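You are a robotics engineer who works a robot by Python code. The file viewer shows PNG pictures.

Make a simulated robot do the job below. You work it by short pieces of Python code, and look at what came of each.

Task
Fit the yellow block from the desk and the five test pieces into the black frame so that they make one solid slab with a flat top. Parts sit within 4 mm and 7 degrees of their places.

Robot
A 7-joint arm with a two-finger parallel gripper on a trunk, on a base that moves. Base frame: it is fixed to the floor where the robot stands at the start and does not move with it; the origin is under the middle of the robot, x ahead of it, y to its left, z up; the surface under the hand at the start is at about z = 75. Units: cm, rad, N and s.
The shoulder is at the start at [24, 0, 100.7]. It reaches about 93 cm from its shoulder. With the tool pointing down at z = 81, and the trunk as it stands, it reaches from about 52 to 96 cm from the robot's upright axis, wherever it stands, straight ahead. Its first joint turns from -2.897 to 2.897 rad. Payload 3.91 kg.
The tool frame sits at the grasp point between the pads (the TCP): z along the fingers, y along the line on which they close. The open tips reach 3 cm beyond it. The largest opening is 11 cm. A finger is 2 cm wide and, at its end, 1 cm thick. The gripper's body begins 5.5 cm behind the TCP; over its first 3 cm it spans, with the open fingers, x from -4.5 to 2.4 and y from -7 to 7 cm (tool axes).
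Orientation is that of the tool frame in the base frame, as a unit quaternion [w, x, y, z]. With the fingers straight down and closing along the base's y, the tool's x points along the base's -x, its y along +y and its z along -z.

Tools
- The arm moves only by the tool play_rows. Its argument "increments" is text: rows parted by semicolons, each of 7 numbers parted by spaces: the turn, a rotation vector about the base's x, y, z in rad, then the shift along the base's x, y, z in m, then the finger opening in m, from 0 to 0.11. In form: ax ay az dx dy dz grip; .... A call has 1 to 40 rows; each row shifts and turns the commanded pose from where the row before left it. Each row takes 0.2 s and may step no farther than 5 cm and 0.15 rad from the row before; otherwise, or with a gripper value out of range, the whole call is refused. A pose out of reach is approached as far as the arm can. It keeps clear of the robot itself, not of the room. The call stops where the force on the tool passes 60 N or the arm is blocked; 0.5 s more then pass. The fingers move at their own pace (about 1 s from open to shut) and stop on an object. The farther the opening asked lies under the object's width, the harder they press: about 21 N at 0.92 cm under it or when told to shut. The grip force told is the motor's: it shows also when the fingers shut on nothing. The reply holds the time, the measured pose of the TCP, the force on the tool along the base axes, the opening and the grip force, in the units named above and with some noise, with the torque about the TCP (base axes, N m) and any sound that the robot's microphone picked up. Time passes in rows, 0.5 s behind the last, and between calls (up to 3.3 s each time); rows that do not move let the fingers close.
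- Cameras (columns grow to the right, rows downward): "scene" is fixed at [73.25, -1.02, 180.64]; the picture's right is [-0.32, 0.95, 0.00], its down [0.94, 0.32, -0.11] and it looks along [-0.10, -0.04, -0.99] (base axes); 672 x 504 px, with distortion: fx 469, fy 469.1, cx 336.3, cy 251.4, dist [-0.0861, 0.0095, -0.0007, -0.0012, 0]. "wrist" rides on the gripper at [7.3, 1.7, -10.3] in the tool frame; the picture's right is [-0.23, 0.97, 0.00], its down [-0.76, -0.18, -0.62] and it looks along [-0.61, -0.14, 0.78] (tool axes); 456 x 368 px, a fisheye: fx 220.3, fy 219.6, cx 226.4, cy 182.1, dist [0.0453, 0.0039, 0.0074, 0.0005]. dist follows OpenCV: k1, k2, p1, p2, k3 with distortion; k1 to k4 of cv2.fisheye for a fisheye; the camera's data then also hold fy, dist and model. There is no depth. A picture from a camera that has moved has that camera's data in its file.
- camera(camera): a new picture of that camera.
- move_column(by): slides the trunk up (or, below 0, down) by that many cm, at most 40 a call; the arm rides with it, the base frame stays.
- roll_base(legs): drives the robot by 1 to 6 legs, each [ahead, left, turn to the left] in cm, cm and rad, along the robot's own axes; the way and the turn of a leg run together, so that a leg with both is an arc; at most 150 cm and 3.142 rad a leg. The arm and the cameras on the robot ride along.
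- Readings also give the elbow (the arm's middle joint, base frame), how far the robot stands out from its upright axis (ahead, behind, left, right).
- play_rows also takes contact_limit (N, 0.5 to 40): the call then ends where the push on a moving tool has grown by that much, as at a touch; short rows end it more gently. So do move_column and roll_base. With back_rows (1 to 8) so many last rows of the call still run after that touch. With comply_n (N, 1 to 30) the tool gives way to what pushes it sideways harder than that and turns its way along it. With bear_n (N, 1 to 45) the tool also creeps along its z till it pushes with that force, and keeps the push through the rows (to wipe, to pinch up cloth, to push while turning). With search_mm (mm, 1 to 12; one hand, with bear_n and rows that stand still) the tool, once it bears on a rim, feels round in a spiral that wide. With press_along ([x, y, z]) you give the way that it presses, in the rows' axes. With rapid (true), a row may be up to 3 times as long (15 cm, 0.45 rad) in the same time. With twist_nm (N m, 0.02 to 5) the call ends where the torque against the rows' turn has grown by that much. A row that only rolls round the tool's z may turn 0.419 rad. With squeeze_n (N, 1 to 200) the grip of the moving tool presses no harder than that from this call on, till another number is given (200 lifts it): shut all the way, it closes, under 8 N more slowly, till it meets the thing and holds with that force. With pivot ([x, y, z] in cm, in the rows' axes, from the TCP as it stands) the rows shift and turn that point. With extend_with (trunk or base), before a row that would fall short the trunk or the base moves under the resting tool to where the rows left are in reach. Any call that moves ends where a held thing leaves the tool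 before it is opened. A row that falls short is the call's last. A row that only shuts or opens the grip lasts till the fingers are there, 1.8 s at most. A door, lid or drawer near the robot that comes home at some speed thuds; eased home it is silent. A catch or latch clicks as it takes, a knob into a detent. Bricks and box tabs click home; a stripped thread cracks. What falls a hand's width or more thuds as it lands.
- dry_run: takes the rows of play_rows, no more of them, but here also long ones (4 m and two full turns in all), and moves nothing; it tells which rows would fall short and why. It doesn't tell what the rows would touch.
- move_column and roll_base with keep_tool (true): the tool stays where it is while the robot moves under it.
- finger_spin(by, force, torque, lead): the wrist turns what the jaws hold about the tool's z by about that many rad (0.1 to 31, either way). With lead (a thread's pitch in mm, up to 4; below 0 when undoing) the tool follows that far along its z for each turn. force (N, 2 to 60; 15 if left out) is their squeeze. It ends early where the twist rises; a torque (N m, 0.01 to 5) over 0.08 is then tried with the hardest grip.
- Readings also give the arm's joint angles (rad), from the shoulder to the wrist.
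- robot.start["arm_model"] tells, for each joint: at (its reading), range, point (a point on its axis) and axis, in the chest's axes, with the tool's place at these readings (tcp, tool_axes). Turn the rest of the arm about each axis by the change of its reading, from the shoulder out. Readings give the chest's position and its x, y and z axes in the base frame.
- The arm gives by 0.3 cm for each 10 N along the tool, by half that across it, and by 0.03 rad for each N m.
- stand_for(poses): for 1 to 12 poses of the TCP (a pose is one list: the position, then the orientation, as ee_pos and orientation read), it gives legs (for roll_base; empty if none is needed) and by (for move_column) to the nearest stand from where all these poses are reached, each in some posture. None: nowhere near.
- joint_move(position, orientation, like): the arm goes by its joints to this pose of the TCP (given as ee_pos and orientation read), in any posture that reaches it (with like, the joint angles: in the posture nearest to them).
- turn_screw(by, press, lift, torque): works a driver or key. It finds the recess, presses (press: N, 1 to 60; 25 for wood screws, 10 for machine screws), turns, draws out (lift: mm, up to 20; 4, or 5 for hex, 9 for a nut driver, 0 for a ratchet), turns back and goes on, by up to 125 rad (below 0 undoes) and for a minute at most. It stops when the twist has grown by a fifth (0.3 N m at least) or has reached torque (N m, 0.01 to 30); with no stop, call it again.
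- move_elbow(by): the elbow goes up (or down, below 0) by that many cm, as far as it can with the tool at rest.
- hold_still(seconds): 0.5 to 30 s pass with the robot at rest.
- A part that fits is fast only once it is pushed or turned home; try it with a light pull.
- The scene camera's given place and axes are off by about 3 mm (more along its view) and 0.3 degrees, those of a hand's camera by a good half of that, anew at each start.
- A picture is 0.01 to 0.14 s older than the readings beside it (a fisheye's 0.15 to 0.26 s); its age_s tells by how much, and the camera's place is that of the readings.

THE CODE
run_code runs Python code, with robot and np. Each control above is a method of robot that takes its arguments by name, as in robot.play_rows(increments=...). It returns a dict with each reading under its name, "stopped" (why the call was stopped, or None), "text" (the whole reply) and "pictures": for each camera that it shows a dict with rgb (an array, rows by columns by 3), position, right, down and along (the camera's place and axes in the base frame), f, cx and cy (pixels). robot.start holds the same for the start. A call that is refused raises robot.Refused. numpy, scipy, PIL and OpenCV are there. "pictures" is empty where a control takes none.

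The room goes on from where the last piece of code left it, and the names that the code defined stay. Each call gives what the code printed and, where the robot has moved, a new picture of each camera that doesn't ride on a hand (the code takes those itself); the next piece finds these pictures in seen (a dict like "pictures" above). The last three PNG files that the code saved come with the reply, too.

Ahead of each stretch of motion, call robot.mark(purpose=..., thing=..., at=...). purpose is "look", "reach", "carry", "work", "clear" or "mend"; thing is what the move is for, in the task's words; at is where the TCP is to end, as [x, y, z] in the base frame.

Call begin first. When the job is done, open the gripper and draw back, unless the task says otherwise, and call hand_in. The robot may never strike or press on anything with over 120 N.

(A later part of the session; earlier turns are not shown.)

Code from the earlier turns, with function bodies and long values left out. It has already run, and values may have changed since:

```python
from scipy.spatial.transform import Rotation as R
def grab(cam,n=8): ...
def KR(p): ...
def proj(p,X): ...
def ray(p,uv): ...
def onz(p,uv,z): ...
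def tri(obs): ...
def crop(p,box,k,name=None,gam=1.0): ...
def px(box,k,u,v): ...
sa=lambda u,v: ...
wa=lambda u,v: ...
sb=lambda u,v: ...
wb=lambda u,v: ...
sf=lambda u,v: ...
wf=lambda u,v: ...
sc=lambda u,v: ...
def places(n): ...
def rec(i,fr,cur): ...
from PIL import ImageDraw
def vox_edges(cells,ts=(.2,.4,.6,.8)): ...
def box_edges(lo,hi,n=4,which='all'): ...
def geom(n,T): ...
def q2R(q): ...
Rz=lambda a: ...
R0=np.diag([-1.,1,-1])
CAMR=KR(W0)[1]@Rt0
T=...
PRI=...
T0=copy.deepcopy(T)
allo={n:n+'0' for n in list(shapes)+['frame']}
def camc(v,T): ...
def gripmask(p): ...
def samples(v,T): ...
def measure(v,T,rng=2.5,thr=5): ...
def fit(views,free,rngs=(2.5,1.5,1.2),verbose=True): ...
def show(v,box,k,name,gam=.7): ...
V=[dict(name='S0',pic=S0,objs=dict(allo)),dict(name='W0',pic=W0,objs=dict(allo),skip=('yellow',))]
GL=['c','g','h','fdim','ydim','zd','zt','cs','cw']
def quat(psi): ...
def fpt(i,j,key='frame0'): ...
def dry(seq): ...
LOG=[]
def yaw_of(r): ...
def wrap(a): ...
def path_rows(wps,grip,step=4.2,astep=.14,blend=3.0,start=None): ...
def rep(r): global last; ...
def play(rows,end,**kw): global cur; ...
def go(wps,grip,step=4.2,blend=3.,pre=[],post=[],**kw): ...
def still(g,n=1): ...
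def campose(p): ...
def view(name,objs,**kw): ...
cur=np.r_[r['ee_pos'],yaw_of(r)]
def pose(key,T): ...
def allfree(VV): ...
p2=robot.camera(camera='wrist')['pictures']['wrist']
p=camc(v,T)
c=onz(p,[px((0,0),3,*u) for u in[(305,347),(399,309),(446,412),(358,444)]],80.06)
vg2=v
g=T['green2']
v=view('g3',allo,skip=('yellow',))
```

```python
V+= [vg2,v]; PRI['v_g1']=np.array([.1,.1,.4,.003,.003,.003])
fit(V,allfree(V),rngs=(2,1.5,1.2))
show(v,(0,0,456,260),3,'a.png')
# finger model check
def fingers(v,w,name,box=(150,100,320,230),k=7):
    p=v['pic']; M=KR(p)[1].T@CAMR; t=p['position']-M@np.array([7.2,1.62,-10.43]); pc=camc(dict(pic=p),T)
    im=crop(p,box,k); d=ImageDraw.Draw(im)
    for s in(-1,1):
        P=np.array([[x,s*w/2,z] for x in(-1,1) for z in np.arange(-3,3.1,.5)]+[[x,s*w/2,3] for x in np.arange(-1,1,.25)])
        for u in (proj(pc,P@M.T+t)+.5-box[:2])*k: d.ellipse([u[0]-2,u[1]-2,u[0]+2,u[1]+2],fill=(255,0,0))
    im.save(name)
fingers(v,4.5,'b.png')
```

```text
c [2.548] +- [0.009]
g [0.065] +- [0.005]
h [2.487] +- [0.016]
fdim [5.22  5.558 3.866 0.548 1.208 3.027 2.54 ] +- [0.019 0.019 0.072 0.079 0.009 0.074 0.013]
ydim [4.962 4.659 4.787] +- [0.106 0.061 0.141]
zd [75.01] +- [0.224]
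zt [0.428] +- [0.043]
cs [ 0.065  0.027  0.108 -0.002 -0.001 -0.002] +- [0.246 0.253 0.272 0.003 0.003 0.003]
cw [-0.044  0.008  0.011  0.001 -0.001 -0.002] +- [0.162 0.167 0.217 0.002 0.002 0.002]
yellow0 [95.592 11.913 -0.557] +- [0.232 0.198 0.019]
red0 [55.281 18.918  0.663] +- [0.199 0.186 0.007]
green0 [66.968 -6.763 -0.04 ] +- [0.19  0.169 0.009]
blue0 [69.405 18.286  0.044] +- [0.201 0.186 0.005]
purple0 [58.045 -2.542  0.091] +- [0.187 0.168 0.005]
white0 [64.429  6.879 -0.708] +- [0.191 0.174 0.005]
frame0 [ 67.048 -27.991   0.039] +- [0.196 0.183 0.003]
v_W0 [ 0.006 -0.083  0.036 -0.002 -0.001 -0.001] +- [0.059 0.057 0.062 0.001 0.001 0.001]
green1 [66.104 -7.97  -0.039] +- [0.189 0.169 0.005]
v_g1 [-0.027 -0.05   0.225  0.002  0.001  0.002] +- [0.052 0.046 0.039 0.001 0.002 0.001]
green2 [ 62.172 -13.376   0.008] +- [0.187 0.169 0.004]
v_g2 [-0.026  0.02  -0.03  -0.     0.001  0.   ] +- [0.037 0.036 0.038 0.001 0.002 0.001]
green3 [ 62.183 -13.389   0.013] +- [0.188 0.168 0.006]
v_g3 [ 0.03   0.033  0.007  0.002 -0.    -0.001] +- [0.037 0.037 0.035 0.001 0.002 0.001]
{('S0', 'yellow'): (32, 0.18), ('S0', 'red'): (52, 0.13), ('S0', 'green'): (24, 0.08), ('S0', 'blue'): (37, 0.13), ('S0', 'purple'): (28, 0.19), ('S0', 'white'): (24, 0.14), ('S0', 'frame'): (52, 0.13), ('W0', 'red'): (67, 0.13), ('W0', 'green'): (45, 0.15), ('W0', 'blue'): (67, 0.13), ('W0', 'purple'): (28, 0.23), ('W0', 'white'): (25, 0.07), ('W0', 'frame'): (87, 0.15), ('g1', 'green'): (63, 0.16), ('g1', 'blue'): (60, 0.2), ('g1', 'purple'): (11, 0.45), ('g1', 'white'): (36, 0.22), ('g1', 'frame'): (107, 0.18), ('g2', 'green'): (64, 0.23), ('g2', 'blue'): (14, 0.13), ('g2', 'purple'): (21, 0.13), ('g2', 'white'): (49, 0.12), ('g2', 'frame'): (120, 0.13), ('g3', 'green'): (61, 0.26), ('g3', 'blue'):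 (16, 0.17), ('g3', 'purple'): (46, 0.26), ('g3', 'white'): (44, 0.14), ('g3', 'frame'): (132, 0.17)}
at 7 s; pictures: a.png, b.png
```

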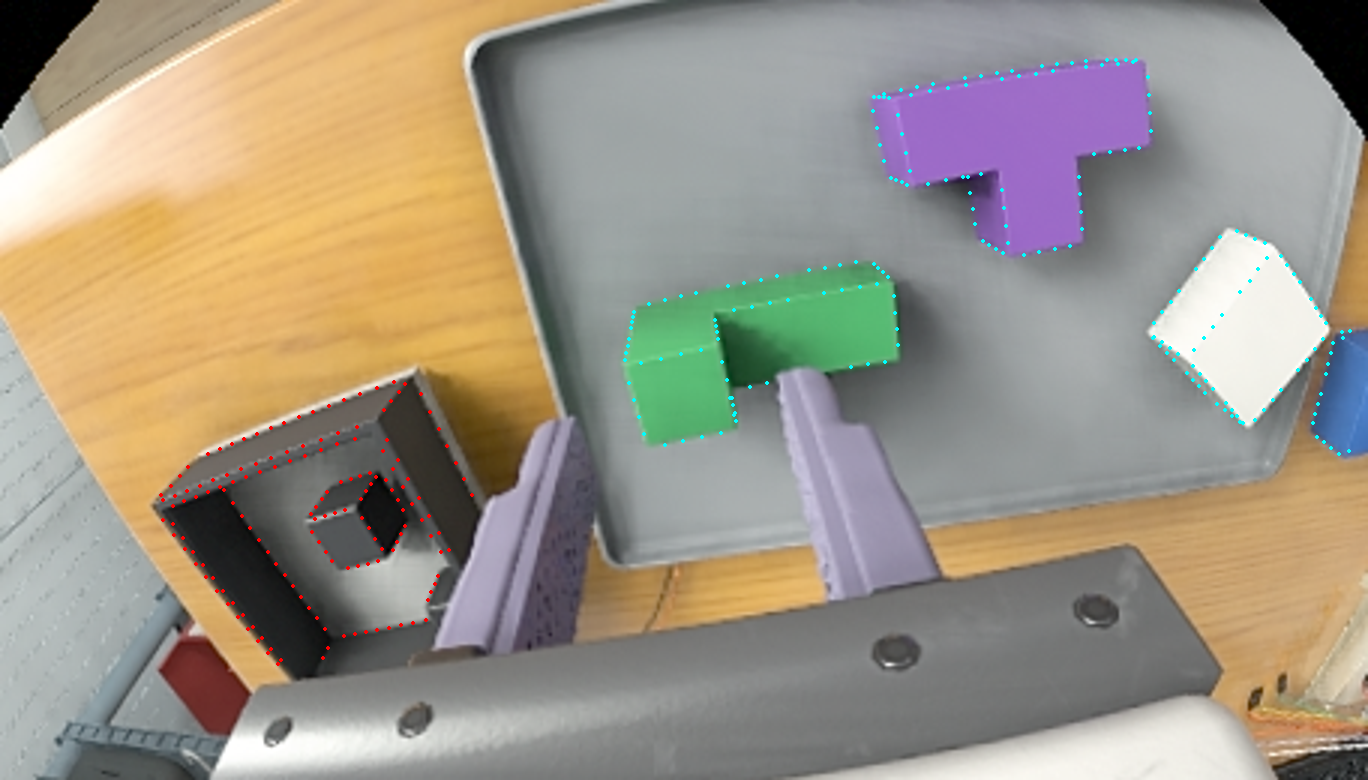

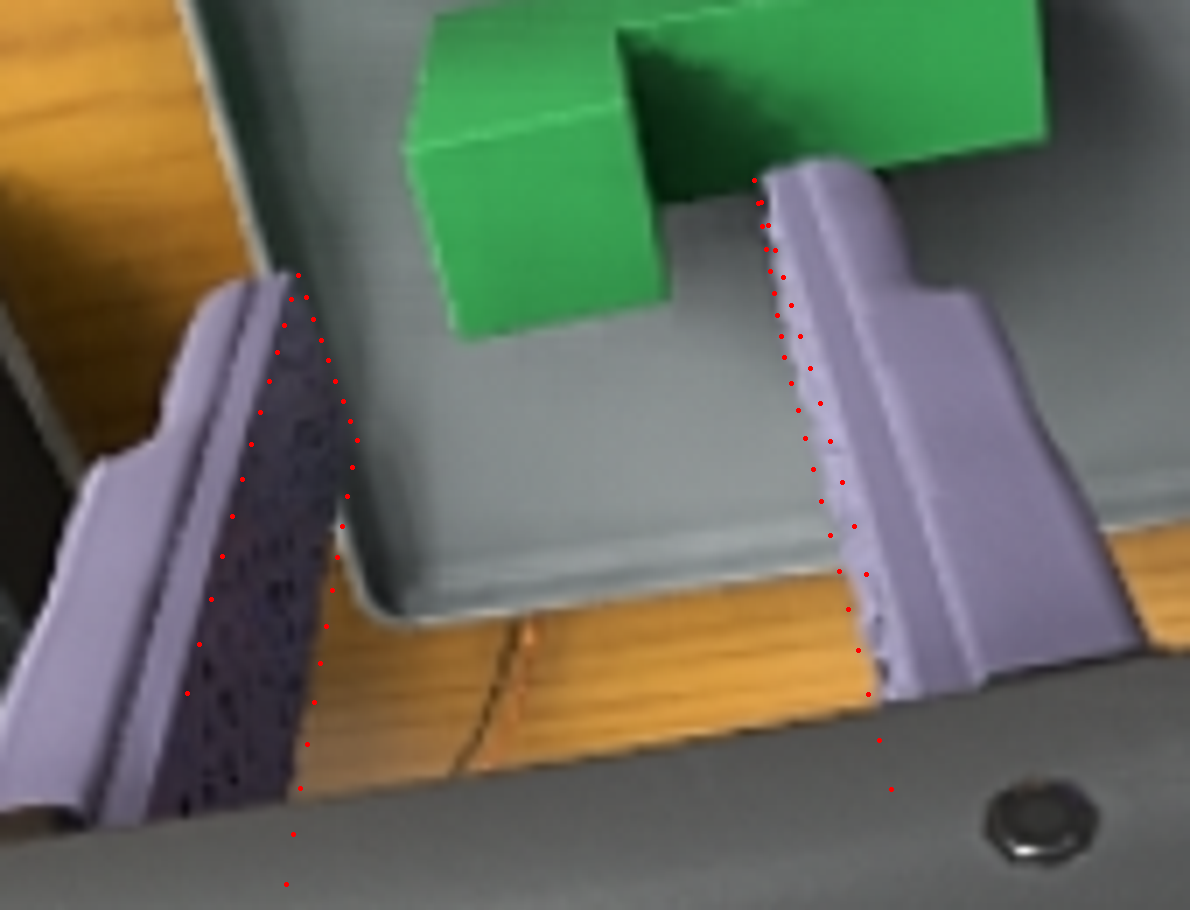

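```python
CAMP=np.array([7.2,1.62,-10.43])
def campose(p):
    M=KR(p)[1].T@CAMR; return p['position']-M@CAMP,np.arctan2((M@R0.T)[1,0],(M@R0.T)[0,0]),M[:2,2]
def fxy(x,y):
    t=T[allo['frame']]; return (Rz(t[2])@np.array([x,y,0]))[:2]+t[:2]
def held(name,key,objs_key,grip_cmd):
    t,M=pose(objs_key,T); d=cur[3]-grip_cmd[3]; p=cur[:3]+Rz(d)@(t-grip_cmd[:3])
    T[key]=np.array([p[0],p[1],T[objs_key][2]+d,p[2],0,0]); T0[key]=T[key].copy(); PRI[key]=np.array([.3,.3,.05,.15,.02,.02]); allo[name]=key
def inframe(key,fk=None):
    t,M=pose(key,T); f=T[fk or allo['frame']]; return np.r_[(Rz(-f[2])@(t-[f[0],f[1],T['zd'][0]+T['fdim'][3]])),wrap(T[key][2]-f[2])]
g=T['green3']
robot.mark(purpose='reach',thing='green test piece',at=[g[0],g[1],82.16])
r=go([[g[0],g[1],82.16,.01]],4.5,step=2.5,post=still(1.2)); gc=cur.copy()
if 2.0<r['gripper_width']<2.7:
    xy=fxy(-3.87,-3.87); fy=T['frame0'][2]
    robot.mark(purpose='carry',thing='green test piece',at=[*xy,82.3])
    r=go([[cur[0],cur[1],88,cur[3]],[*xy,88,fy],[*xy,86.5,fy]],1.2,step=3.5,blend=2.5,post=still(1.2,2))
    held('green','greenH','green3',gc); v=view('g4',allo,skip=('yellow',)); show(v,(60,60,400,260),4,'a.png',.55)
```

```text
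t 8.8 stop None cmd [ 62.183 -13.389  82.16    0.01 ] ee [62.17, -13.45, 82.22] yaw 0.012 tilt [-0.004  0.002] F [0.4, 0.5, 1.1] Tq [-0.02, 0.02, -0.01] w 2.39 ff 20.7 []
t 11.3 stop None cmd [ 63.333 -32.01   86.5     0.039] ee [63.24, -31.85, 86.39] yaw 0.042 tilt [0.002 0.006] F [0.0, -0.7, -0.7] Tq [0.01, -0.02, -0.03] w 2.39 ff 20.7 ['mean force: [-0.23, 0.12, 0.34]']
g4 cam tcp [ 63.265 -31.962  86.419] 0.041 [0.003 0.004]
at 11 s; pictures: scene, a.png
```

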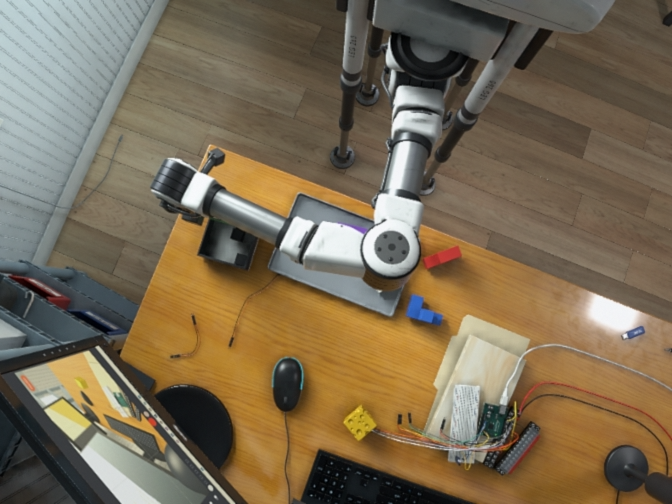

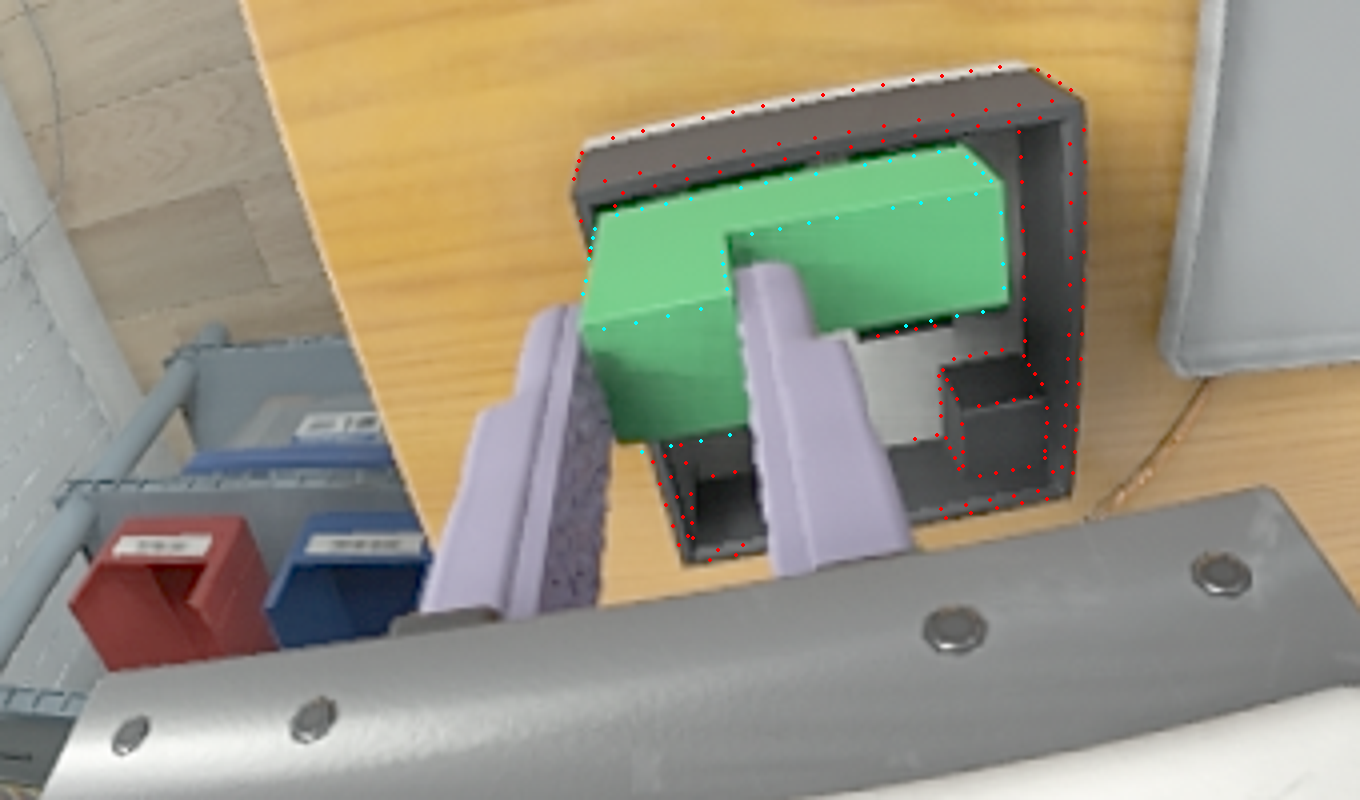

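```python
V.append(v)
fit(V,allfree(V),rngs=(2.5,1.5,1.2)); print(inframe('greenH'))
show(v,(190,65,350,210),8,'a.png',.5)
```

```text
c [2.549] +- [0.008]
g [0.067] +- [0.005]
h [2.482] +- [0.015]
fdim [5.227 5.573 3.896 0.571 1.21  3.025 2.542] +- [0.015 0.014 0.068 0.074 0.008 0.071 0.01 ]
ydim [4.962 4.658 4.787] +- [0.106 0.061 0.141]
zd [75.095] +- [0.141]
zt [0.437] +- [0.042]
cs [ 0.091  0.039  0.043 -0.002 -0.    -0.001] +- [0.244 0.251 0.229 0.003 0.002 0.002]
cw [-0.06   0.068 -0.026  0.001 -0.001 -0.   ] +- [0.143 0.135 0.151 0.002 0.002 0.002]
yellow0 [95.588 11.925 -0.555] +- [0.194 0.17  0.019]
red0 [55.278 18.862  0.665] +- [0.173 0.167 0.007]
green0 [67.    -6.789 -0.038] +- [0.16  0.146 0.009]
blue0 [69.397 18.251  0.046] +- [0.172 0.165 0.005]
purple0 [58.076 -2.582  0.093] +- [0.159 0.148 0.004]
white0 [64.439  6.841 -0.707] +- [0.163 0.153 0.004]
frame0 [ 67.127 -28.02    0.041] +- [0.158 0.148 0.002]
v_W0 [ 0.005 -0.084  0.04  -0.002 -0.001 -0.001] +- [0.058 0.056 0.057 0.001 0.001 0.001]
green1 [66.138 -7.998 -0.038] +- [0.158 0.146 0.005]
v_g1 [-0.014 -0.053  0.248  0.002  0.001  0.002] +- [0.051 0.045 0.037 0.001 0.002 0.001]
green2 [ 62.22  -13.407   0.009] +- [0.156 0.146 0.004]
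v_g2 [-0.017  0.017 -0.009 -0.     0.     0.001] +- [0.036 0.034 0.034 0.001 0.002 0.001]
green3 [ 62.232 -13.408   0.014] +- [0.157 0.145 0.005]
v_g3 [ 0.042  0.032  0.029  0.002 -0.001 -0.   ] +- [0.034 0.035 0.033 0.001 0.001 0.001]
greenH [ 63.245 -31.936   0.04   79.735   0.004  -0.003] +- [0.158 0.149 0.006 0.124 0.009 0.006]
v_g4 [-0.021  0.002 -0.04   0.     0.001 -0.   ] +- [0.042 0.044 0.04  0.002 0.002 0.002]
{('S0', 'yellow'): (32, 0.18), ('S0', 'red'): (52, 0.12), ('S0', 'green'): (24, 0.08), ('S0', 'blue'): (37, 0.14), ('S0', 'purple'): (28, 0.16), ('S0', 'white'): (24, 0.14), ('S0', 'frame'): (52, 0.16), ('W0', 'red'): (67, 0.12), ('W0', 'green'): (46, 0.14), ('W0', 'blue'): (67, 0.13), ('W0', 'purple'): (28, 0.22), ('W0', 'white'): (25, 0.07), ('W0', 'frame'): (88, 0.16), ('g1', 'green'): (63, 0.18), ('g1', 'blue'): (60, 0.19), ('g1', 'purple'): (11, 0.42), ('g1', 'white'): (36, 0.23), ('g1', 'frame'): (110, 0.2), ('g2', 'green'): (63, 0.21), ('g2', 'blue'): (14, 0.15), ('g2', 'purple'): (21, 0.11), ('g2', 'white'): (49, 0.12), ('g2', 'frame'): (122, 0.15), ('g3', 'green'): (61, 0.23), ('g3', 'blue'): (16, 0.17), ('g3', 'purple'): (51, 0.24), ('g3', 'white'): (44, 0.15), ('g3', 'frame'): (131, 0.16), ('g4', 'green'): (50, 0.13), ('g4', 'frame'): (127, 0.19)}
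[-4.04 -3.75  4.07 -0.  ]
at 11 s; pictures: a.png
```

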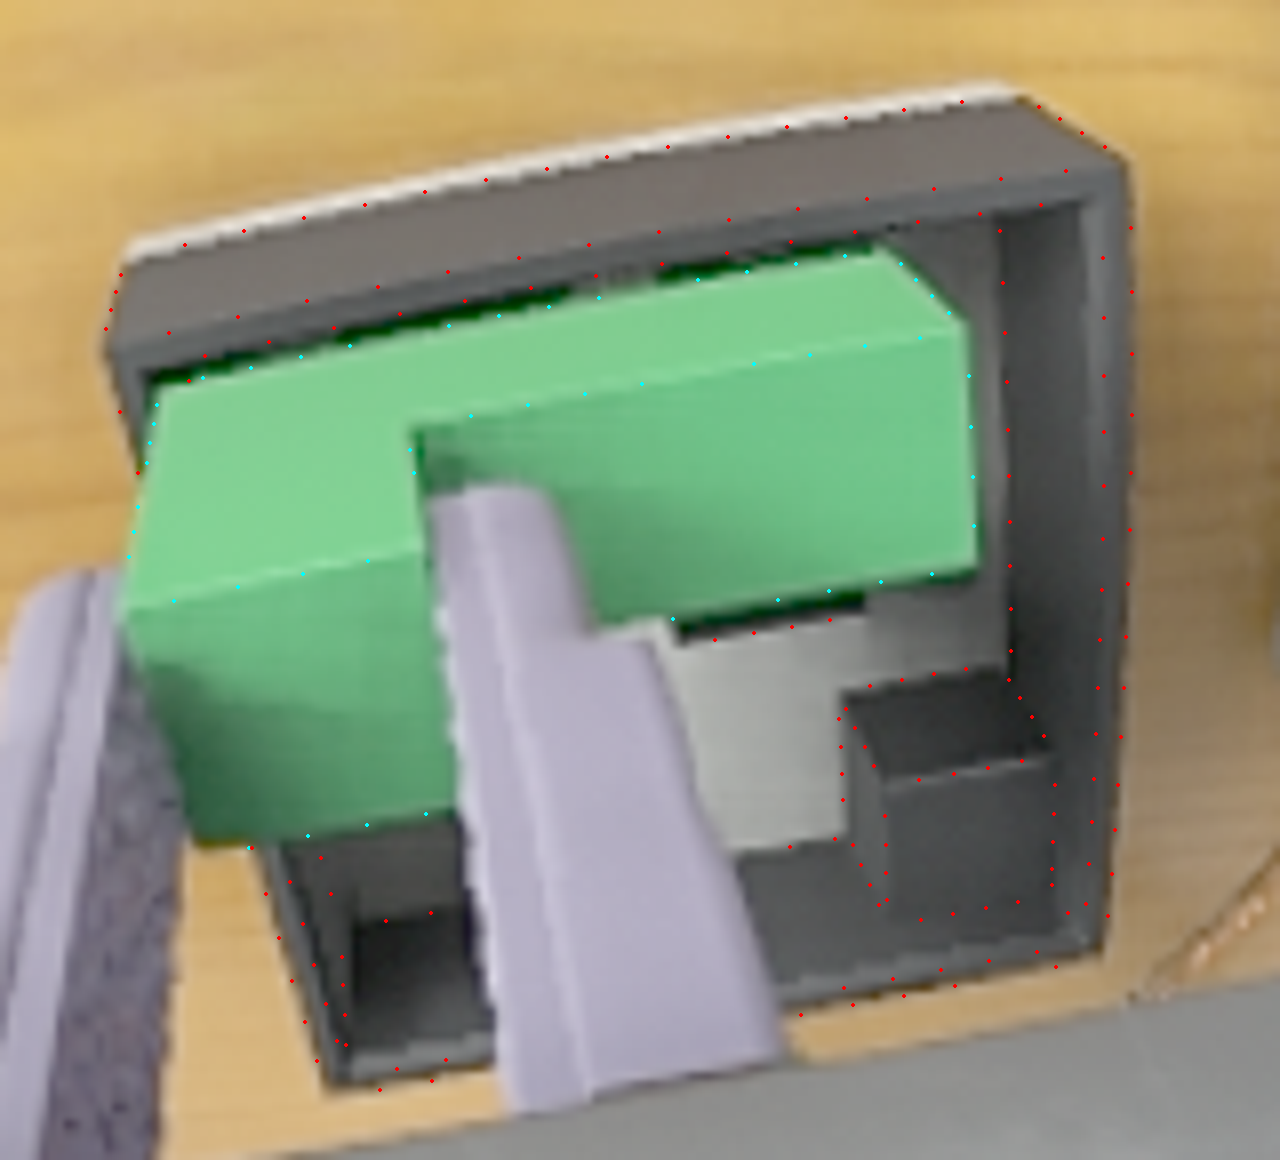

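```python
def shifted(name,key,src,c0):
    t=T[src].copy(); t[:2]+=cur[:2]-c0[:2]; t[3]+=cur[2]-c0[2]; t[2]+=cur[3]-c0[3]
    T[key]=t;T0[key]=t.copy();PRI[key]=np.array([.3,.3,.05,.15,.02,.02]); allo[name]=key
c0=cur.copy(); d=Rz(.041)@[.15,-.08,0]
r=go([[cur[0]+d[0],cur[1]+d[1],cur[2]-.5,cur[3]],[cur[0]+d[0],cur[1]+d[1],cur[2]-4.15,cur[3]]],1.2,step=.6,blend=.3,post=still(1.2,2),contact_limit=4)
shifted('green','greenI','greenH',c0); v=view('g5',allo,skip=('yellow',)); fit([v],['greenI','v_g5']); print(inframe('greenI')); show(v,(190,65,370,230),7,'a.png',.5)
```

```text
t 14.2 stop stopped in row 11: the force on the tool changed by as much as was asked; the commanded pose now lies on the row's line, as far along as the tool got cmd [ 63.51  -32.09   82.47    0.042] ee [63.51, -32.09, 82.47] yaw 0.042 tilt [0.002 0.006] F [0.5, 0.9, 0.4] Tq [-0.03, 0.01, 0.01] w 2.39 ff 20.9 []
g5 cam tcp [ 63.536 -31.91   82.417] 0.041 [0.004 0.005]
greenI [ 63.488 -32.048   0.041  75.713   0.002   0.002] +- [0.085 0.037 0.018 0.078 0.014 0.014]
v_g5 [-0.02  -0.107 -0.084 -0.002  0.    -0.002] +- [0.024 0.029 0.027 0.002 0.001 0.001]
{('g5', 'green'): (18, 0.1), ('g5', 'frame'): (123, 0.25)}
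[-3.8  -3.88  0.05 -0.  ]
at 14 s; pictures: scene, a.png
```

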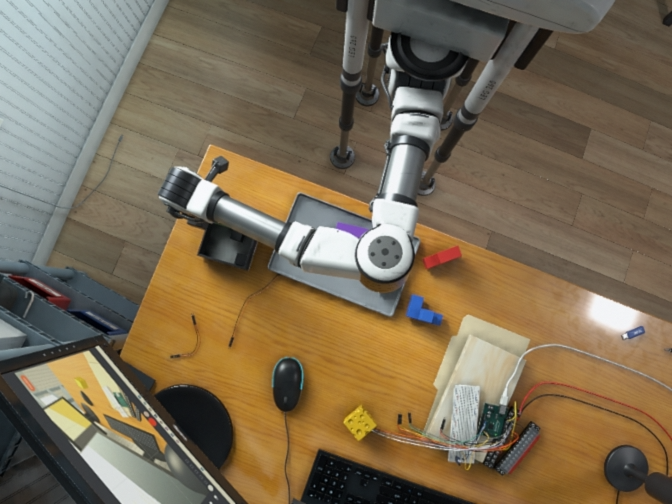

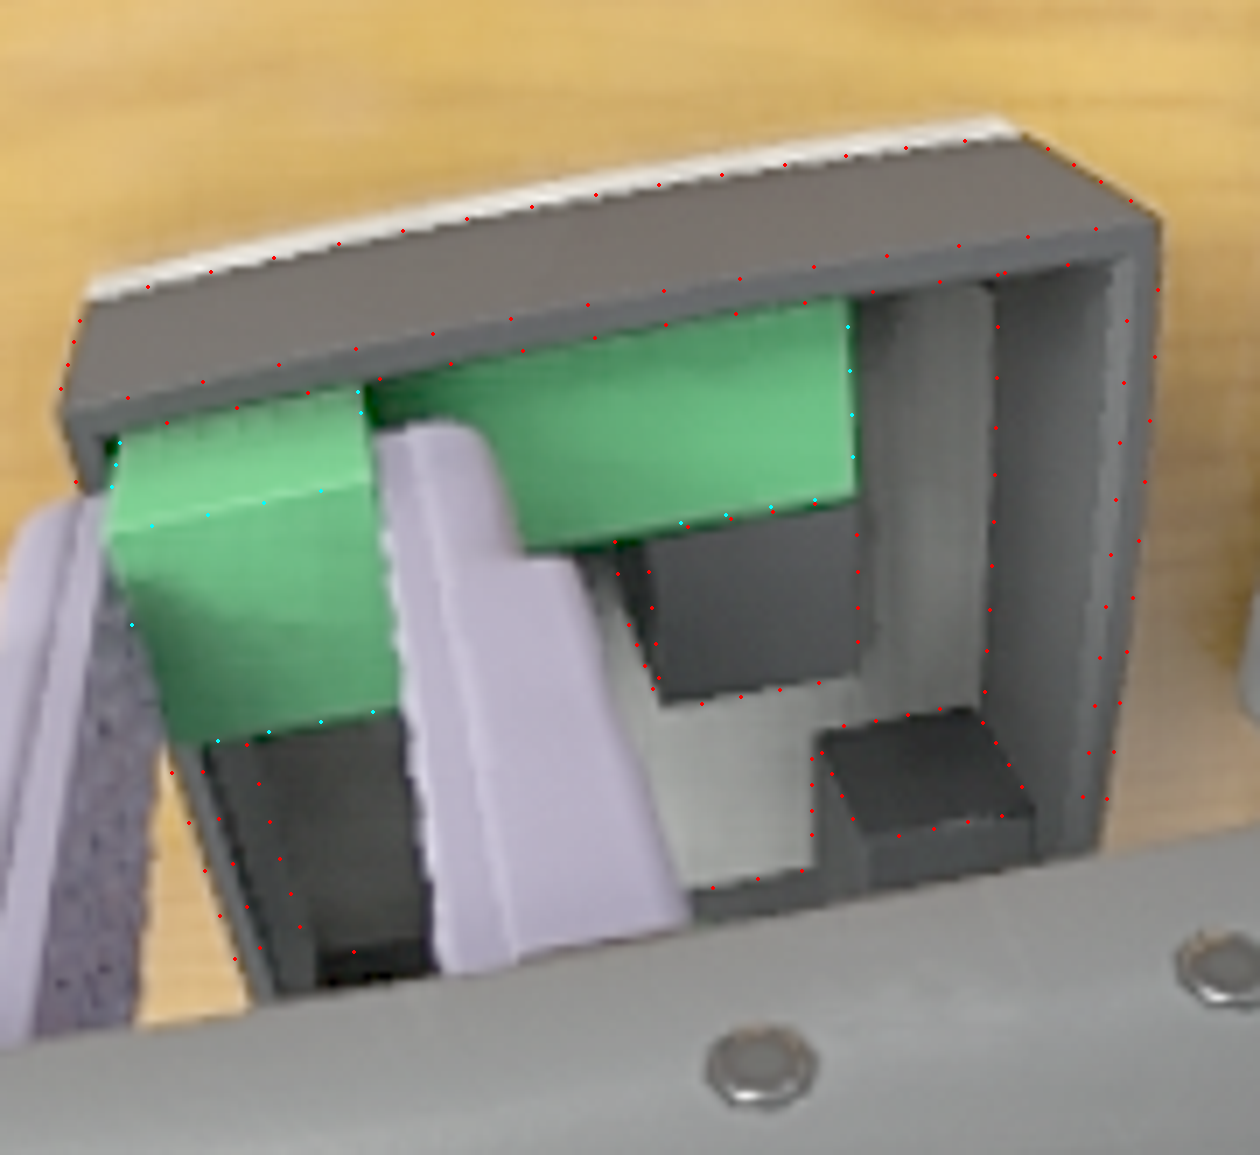

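```python
V.append(v); b=T['blue0']
robot.mark(purpose='clear',thing='green test piece',at=[cur[0],cur[1],86])
r=play(still(3.4),cur)
robot.mark(purpose='reach',thing='blue test piece',at=[b[0],b[1],81.8])
r=go([[cur[0],cur[1],87.5,cur[3]],[b[0],b[1],87.5,b[2]],[b[0],b[1],85,b[2]]],4.4,blend=2.5,post=still(4.4,2))
v=view('b1',allo,skip=('yellow','frame','green')); show(v,(0,0,456,260),3,'a.png'); fit([v],['v_b1'])
crop(seen['scene'],(190,198,280,278),8,'b.png',0.6)
```

```text
t 14.9 stop None cmd [ 63.51  -32.09   82.47    0.042] ee [63.52, -32.09, 82.47] yaw 0.042 tilt [0.002 0.006] F [0.0, -0.4, 1.0] Tq [0.02, -0.01, -0.03] w 3.34 ff 0.1 ['mean force: [-0.17, -0.11, 0.2]']
t 18.8 stop None cmd [69.397 18.251 85.     0.046] ee [69.5, 18.32, 85.05] yaw 0.042 tilt [0.002 0.006] F [0.4, 0.7, 0.1] Tq [0.04, 0.02, 0.03] w 4.37 ff 0.1 ['mean force: [-0.24, 0.12, -0.02]']
b1 cam tcp [69.527 18.335 85.074] 0.042 [0.001 0.005]
v_b1 [ 0.006 -0.056 -0.082  0.001  0.001 -0.   ] +- [0.03  0.027 0.023 0.001 0.001 0.001]
{('b1', 'red'): (4, 0.03), ('b1', 'blue'): (79, 0.21), ('b1', 'purple'): (10, 0.41), ('b1', 'white'): (58, 0.23)}
at 19 s; pictures: scene, a.png, b.png
```

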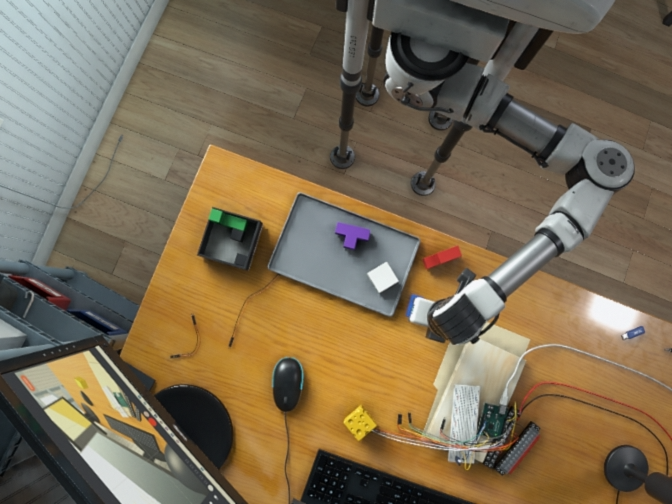

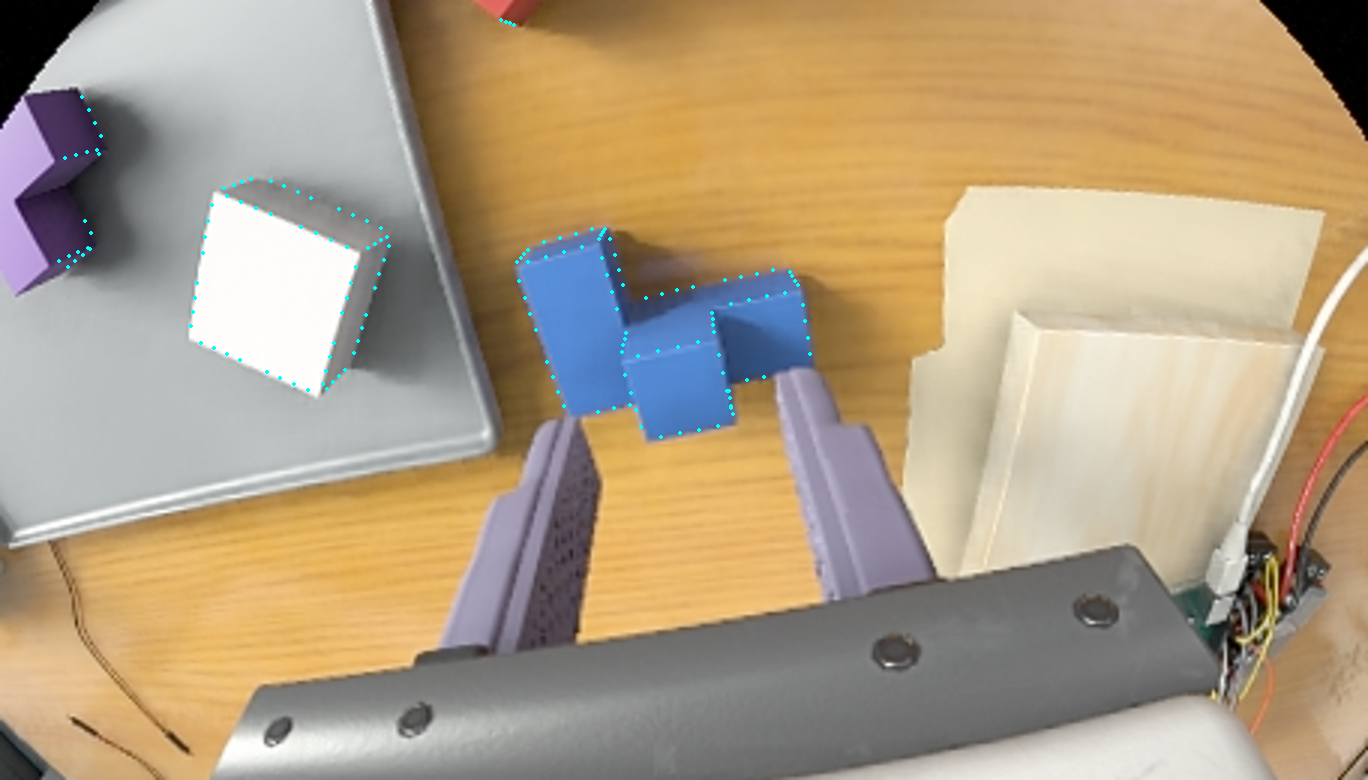

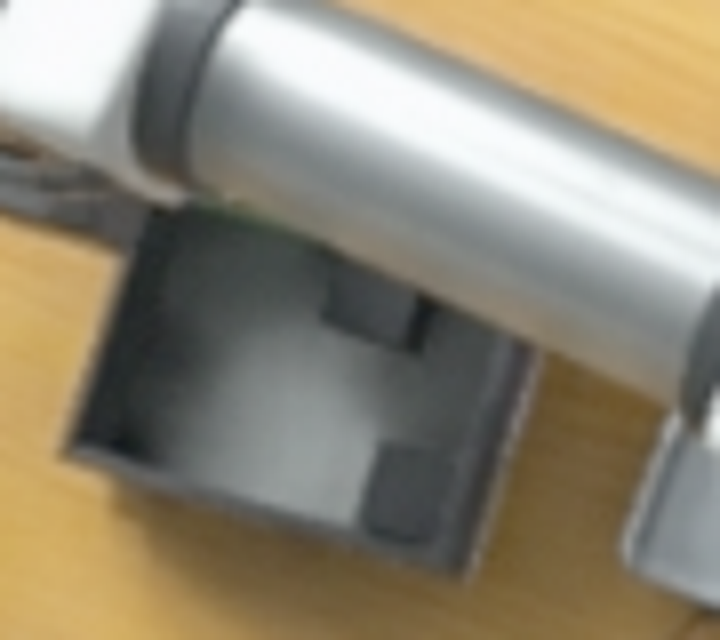

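```python
V.append(v); b=T['blue0']
r=go([[b[0]-.1,b[1]-.04,81.85,b[2]+.002]],4.4,step=2.5,post=still(1.2)); gc=cur.copy()
if 2.0<r['gripper_width']<2.7:
    xy=fxy(-1.3,3.85); fy=T['frame0'][2]+np.pi/2
    robot.mark(purpose='carry',thing='blue test piece',at=[*xy,82.4])
    r=go([[cur[0],cur[1],88.7,cur[3]],[*xy,88.7,fy],[*xy,86.5,fy]],1.2,step=4,blend=2.5,post=still(1.2,2))
    held('blue','blueH','blue0',gc); v=view('b2',allo,skip=('yellow',)); show(v,(0,0,456,260),3,'a.png',.55)
```

```text
t 20.6 stop None cmd [69.297 18.211 81.85   0.048] ee [69.37, 18.33, 81.94] yaw 0.050 tilt [0.002 0.004] F [0.7, -0.1, 0.3] Tq [-0.01, 0.04, -0.03] w 2.4 ff 21.1 []
t 24.3 stop None cmd [ 65.67  -24.226  86.5     1.612] ee [65.68, -24.39, 86.42] yaw 1.613 tilt [-0.009  0.003] F [-0.4, 0.1, -0.3] Tq [0.0, 0.0, -0.01] w 2.36 ff 20.9 ['mean force: [-0.26, -0.13, -0.35]']
b2 cam tcp [ 65.628 -24.348  86.279] 1.613 [-0.009  0.003]
at 24 s; pictures: scene, a.png
```

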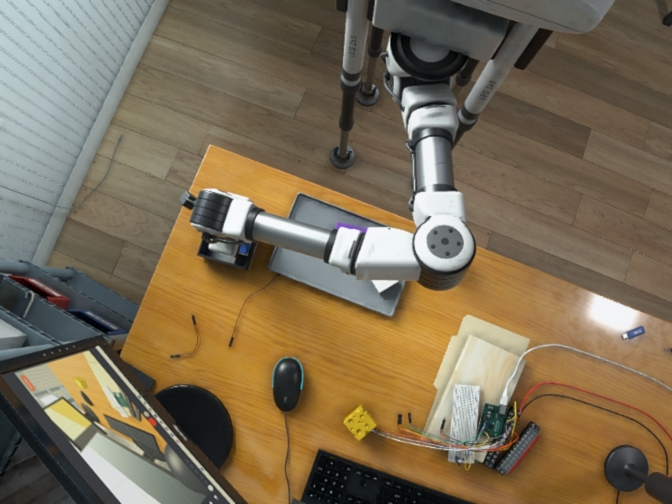

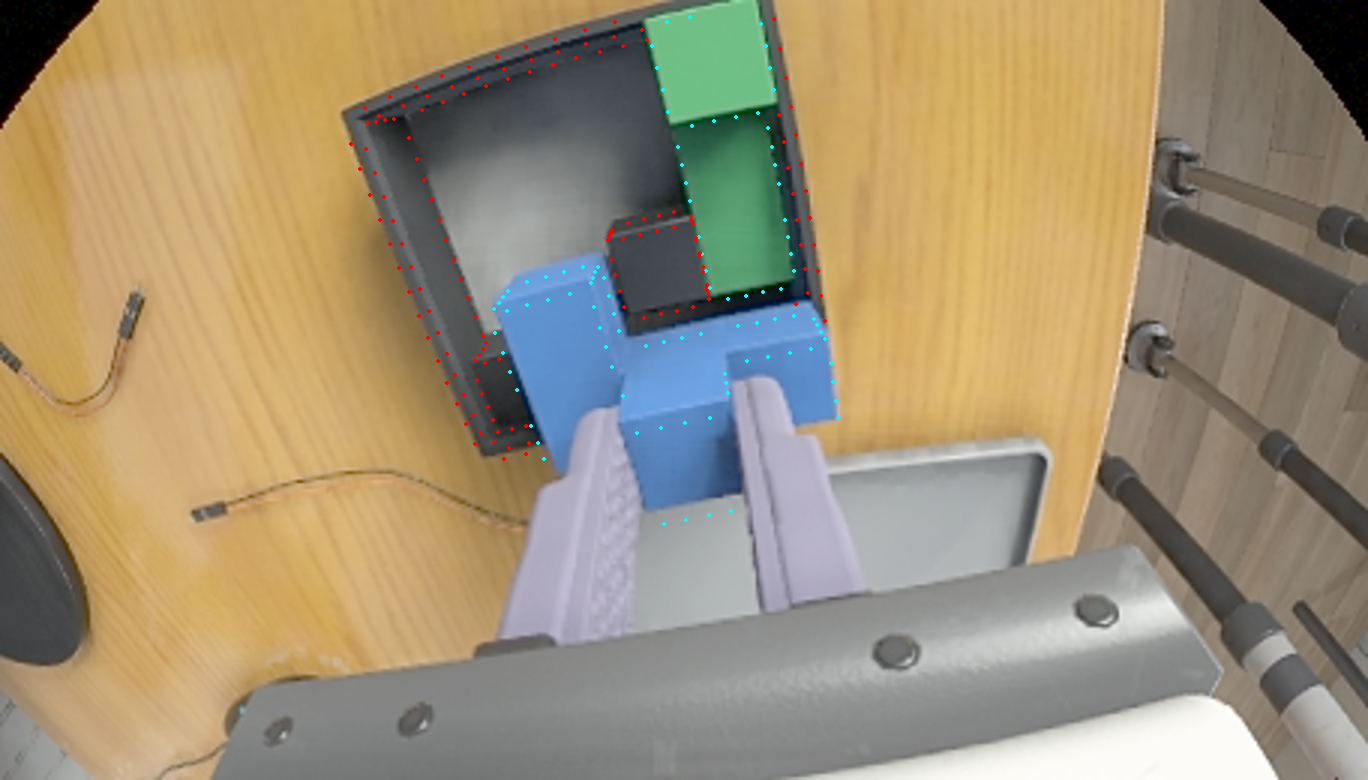

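```python
def held2(name,key,src,gr,v):
    t,M=pose(src,T); tp,yw,tl=campose(v['pic']); Mg=q2R(gr['orientation']); Mn=KR(v['pic'])[1].T@CAMR
    D=Mn@Mg.T; p=tp+D@(t-np.array(gr['ee_pos'])); y=T[src][2]+wrap(yw-yaw_of(gr)); rv=R.from_matrix(D@M@Rz(-y)).as_rotvec()
    T[key]=np.array([p[0],p[1],y,p[2],rv[0],rv[1]]); T0[key]=T[key].copy(); PRI[key]=np.array([.3,.3,.05,.12,.015,.015]); allo[name]=key; v['objs'][name]=key
held2('blue','blueH','blue0',LOG[-2][1],v); print(T['blueH'])
T['greenF']=T['greenI'][:4].copy(); T['greenF'][3]=T['zd'][0]+T['fdim'][3]; T0['greenF']=T['greenF'].copy(); PRI['greenF']=np.array([.3,.3,.05,.1]); allo['green']='greenF'; v['objs']['green']='greenF'
fit([v],['blueH','v_b2'],rngs=(3.5,2,1.2))
V.append(v); fit(V,allfree(V),rngs=(1.5,1.2)); print(inframe('blueH'),inframe('greenF'))
show(v,(105,0,295,185),6,'a.png',.5)
```

```text
[ 65.67 -24.32   1.61  79.43   0.     0.  ]
blueH [ 65.578 -24.154   1.614  79.375  -0.01    0.005] +- [0.019 0.017 0.004 0.041 0.005 0.007]
v_b2 [ 0.012  0.111 -0.021  0.004 -0.001 -0.   ] +- [0.03  0.029 0.023 0.002 0.002 0.001]
{('b2', 'green'): (25, 0.58), ('b2', 'blue'): (65, 0.14), ('b2', 'frame'): (101, 0.23)}
c [2.541] +- [0.006]
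g [0.06] +- [0.004]
h [2.48] +- [0.013]
fdim [5.216 5.563 3.956 0.609 1.219 3.034 2.544] +- [0.011 0.011 0.057 0.063 0.007 0.06  0.009]
ydim [4.96  4.655 4.787] +- [0.106 0.06  0.141]
zd [75.112] +- [0.08]
zt [0.473] +- [0.023]
cs [-0.003  0.023  0.104 -0.001 -0.    -0.001] +- [0.236 0.245 0.161 0.002 0.002 0.002]
cw [-0.169  0.162  0.05   0.001 -0.001 -0.001] +- [0.049 0.066 0.069 0.001 0.001 0.001]
yellow0 [95.646 11.816 -0.555] +- [0.099 0.086 0.019]
red0 [55.363 18.755  0.664] +- [0.069 0.069 0.007]
green0 [67.076 -6.879 -0.038] +- [0.06  0.053 0.009]
blue0 [69.48  18.154  0.046] +- [0.068 0.063 0.003]
purple0 [58.16  -2.7    0.091] +- [0.052 0.051 0.004]
white0 [64.513  6.71  -0.708] +- [0.058 0.054 0.003]
frame0 [ 67.2   -28.084   0.041] +- [0.046 0.046 0.002]
v_W0 [ 0.012 -0.083  0.043 -0.001 -0.002 -0.   ] +- [0.055 0.055 0.046 0.001 0.001 0.001]
green1 [66.217 -8.108 -0.036] +- [0.052 0.052 0.005]
v_g1 [-0.004 -0.049  0.281  0.002  0.001  0.002] +- [0.047 0.041 0.031 0.001 0.002 0.001]
green2 [ 62.3   -13.514   0.01 ] +- [0.049 0.054 0.003]
v_g2 [-0.013  0.032  0.024 -0.     0.001  0.001] +- [0.031 0.031 0.027 0.001 0.001 0.001]
green3 [ 62.314 -13.517   0.016] +- [0.052 0.05  0.005]
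v_g3 [ 0.044  0.049  0.045  0.002 -0.001  0.   ] +- [0.031 0.033 0.028 0.001 0.001 0.001]
greenH [ 63.342 -31.995   0.041  79.762   0.006  -0.003] +- [0.058 0.052 0.005 0.083 0.009 0.006]
v_g4 [-0.021  0.038 -0.017  0.001  0.     0.   ] +- [0.036 0.039 0.035 0.002 0.002 0.002]
greenI [ 63.578 -32.098   0.039  75.741   0.005   0.003] +- [0.089 0.06  0.014 0.093 0.013 0.012]
v_g5 [-0.016 -0.066 -0.056 -0.001  0.    -0.001] +- [0.035 0.038 0.033 0.002 0.002 0.002]
v_b1 [-0.007 -0.016 -0.028 -0.     0.002 -0.   ] +- [0.043 0.043 0.035 0.002 0.002 0.001]
greenF [ 63.645 -32.075   0.042  75.655] +- [0.048 0.051 0.005 0.079]
blueH [ 65.683 -24.209   1.613  79.4    -0.013   0.004] +- [0.047 0.05  0.005 0.072 0.005 0.007]
v_b2 [-0.003  0.017  0.01   0.001 -0.    -0.001] +- [0.048 0.048 0.032 0.002 0.002 0.002]
{('S0', 'yellow'): (32, 0.18), ('S0', 'red'): (52, 0.13), ('S0', 'green'): (24, 0.08), ('S0', 'blue'): (37, 0.12), ('S0', 'purple'): (28, 0.21), ('S0', 'white'): (24, 0.23), ('S0', 'frame'): (52, 0.16), ('W0', 'red'): (67, 0.12), ('W0', 'green'): (46, 0.14), ('W0', 'blue'): (67, 0.14), ('W0', 'purple'): (28, 0.22), ('W0', 'white'): (25, 0.07), ('W0', 'frame'): (87, 0.14), ('g1', 'green'): (64, 0.17), ('g1', 'blue'): (60, 0.2), ('g1', 'purple'): (11, 0.42), ('g1', 'white'): (36, 0.18), ('g1', 'frame'): (114, 0.24), ('g2', 'green'): (64, 0.27), ('g2', 'blue'): (14, 0.15), ('g2', 'purple'): (21, 0.16), ('g2', 'white'): (49, 0.13), ('g2', 'frame'): (121, 0.23), ('g3', 'green'): (61, 0.28), ('g3', 'blue'): (16, 0.16), ('g3', 'purple'): (46, 0.26), ('g3', 'white'): (44, 0.14), ('g3', 'frame'): (131, 0.18), ('g4', 'green'): (50, 0.15), ('g4', 'frame'): (124, 0.18), ('g5', 'green'): (19, 0.1), ('g5', 'frame'): (122, 0.21), ('b1', 'red'): (4, 0.03), ('b1', 'blue'): (80, 0.15), ('b1',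 'purple'): (11, 0.37), ('b1', 'white'): (58, 0.14), ('b2', 'green'): (28, 0.08), ('b2', 'blue'): (65, 0.11), ('b2', 'frame'): (117, 0.2)}
[-1.36  3.93  3.68  1.57] [-3.72 -3.84 -0.07  0.  ]
at 24 s; pictures: a.png
```

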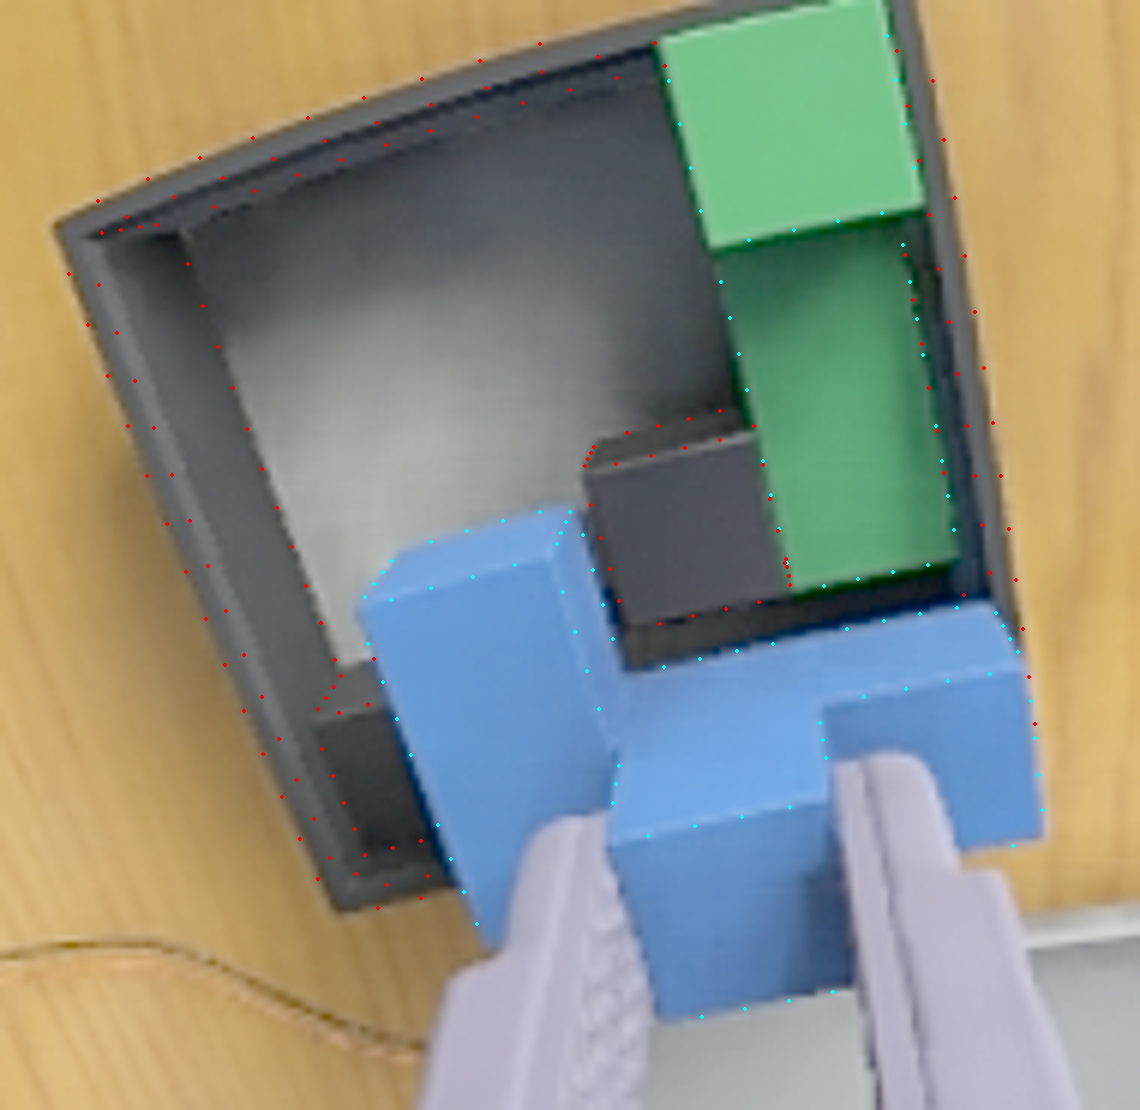

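```python
c0=cur.copy(); d=Rz(.041)@[.08,-.09,0]
r=go([[cur[0]+d[0],cur[1]+d[1],cur[2]-.3,cur[3]],[cur[0]+d[0],cur[1]+d[1],cur[2]-3.8,cur[3]]],1.2,step=.6,blend=.2,post=still(1.2,2),contact_limit=4)
shifted('blue','blueI','blueH',c0); v=view('b3',allo,skip=('yellow',)); fit([v],['blueI','v_b3'],rngs=(3,2,1.2)); print(inframe('blueI')); show(v,(90,0,310,190),6,'a.png',.5)
```

```text
t 26.8 stop None cmd [ 65.753 -24.313  82.7     1.612] ee [65.78, -24.28, 82.57] yaw 1.613 tilt [-0.006 -0.   ] F [0.0, -0.6, 2.1] Tq [-0.03, -0.06, 0.02] w 2.36 ff 21.6 ['mean force: [-0.25, -0.13, 0.71]']
b3 cam tcp [ 65.719 -24.318  82.688] 1.61 [-0.006  0.002]
blueI [ 65.758 -24.295   1.619  75.685  -0.019  -0.002] +- [0.041 0.032 0.008 0.063 0.009 0.012]
v_b3 [ 0.005 -0.039 -0.089 -0.     0.001  0.001] +- [0.023 0.023 0.016 0.002 0.002 0.001]
{('b3', 'green'): (31, 0.19), ('b3', 'blue'): (40, 0.3), ('b3', 'frame'): (118, 0.19)}
[-1.29  3.85 -0.04  1.58]
at 27 s; pictures: scene, a.png
```

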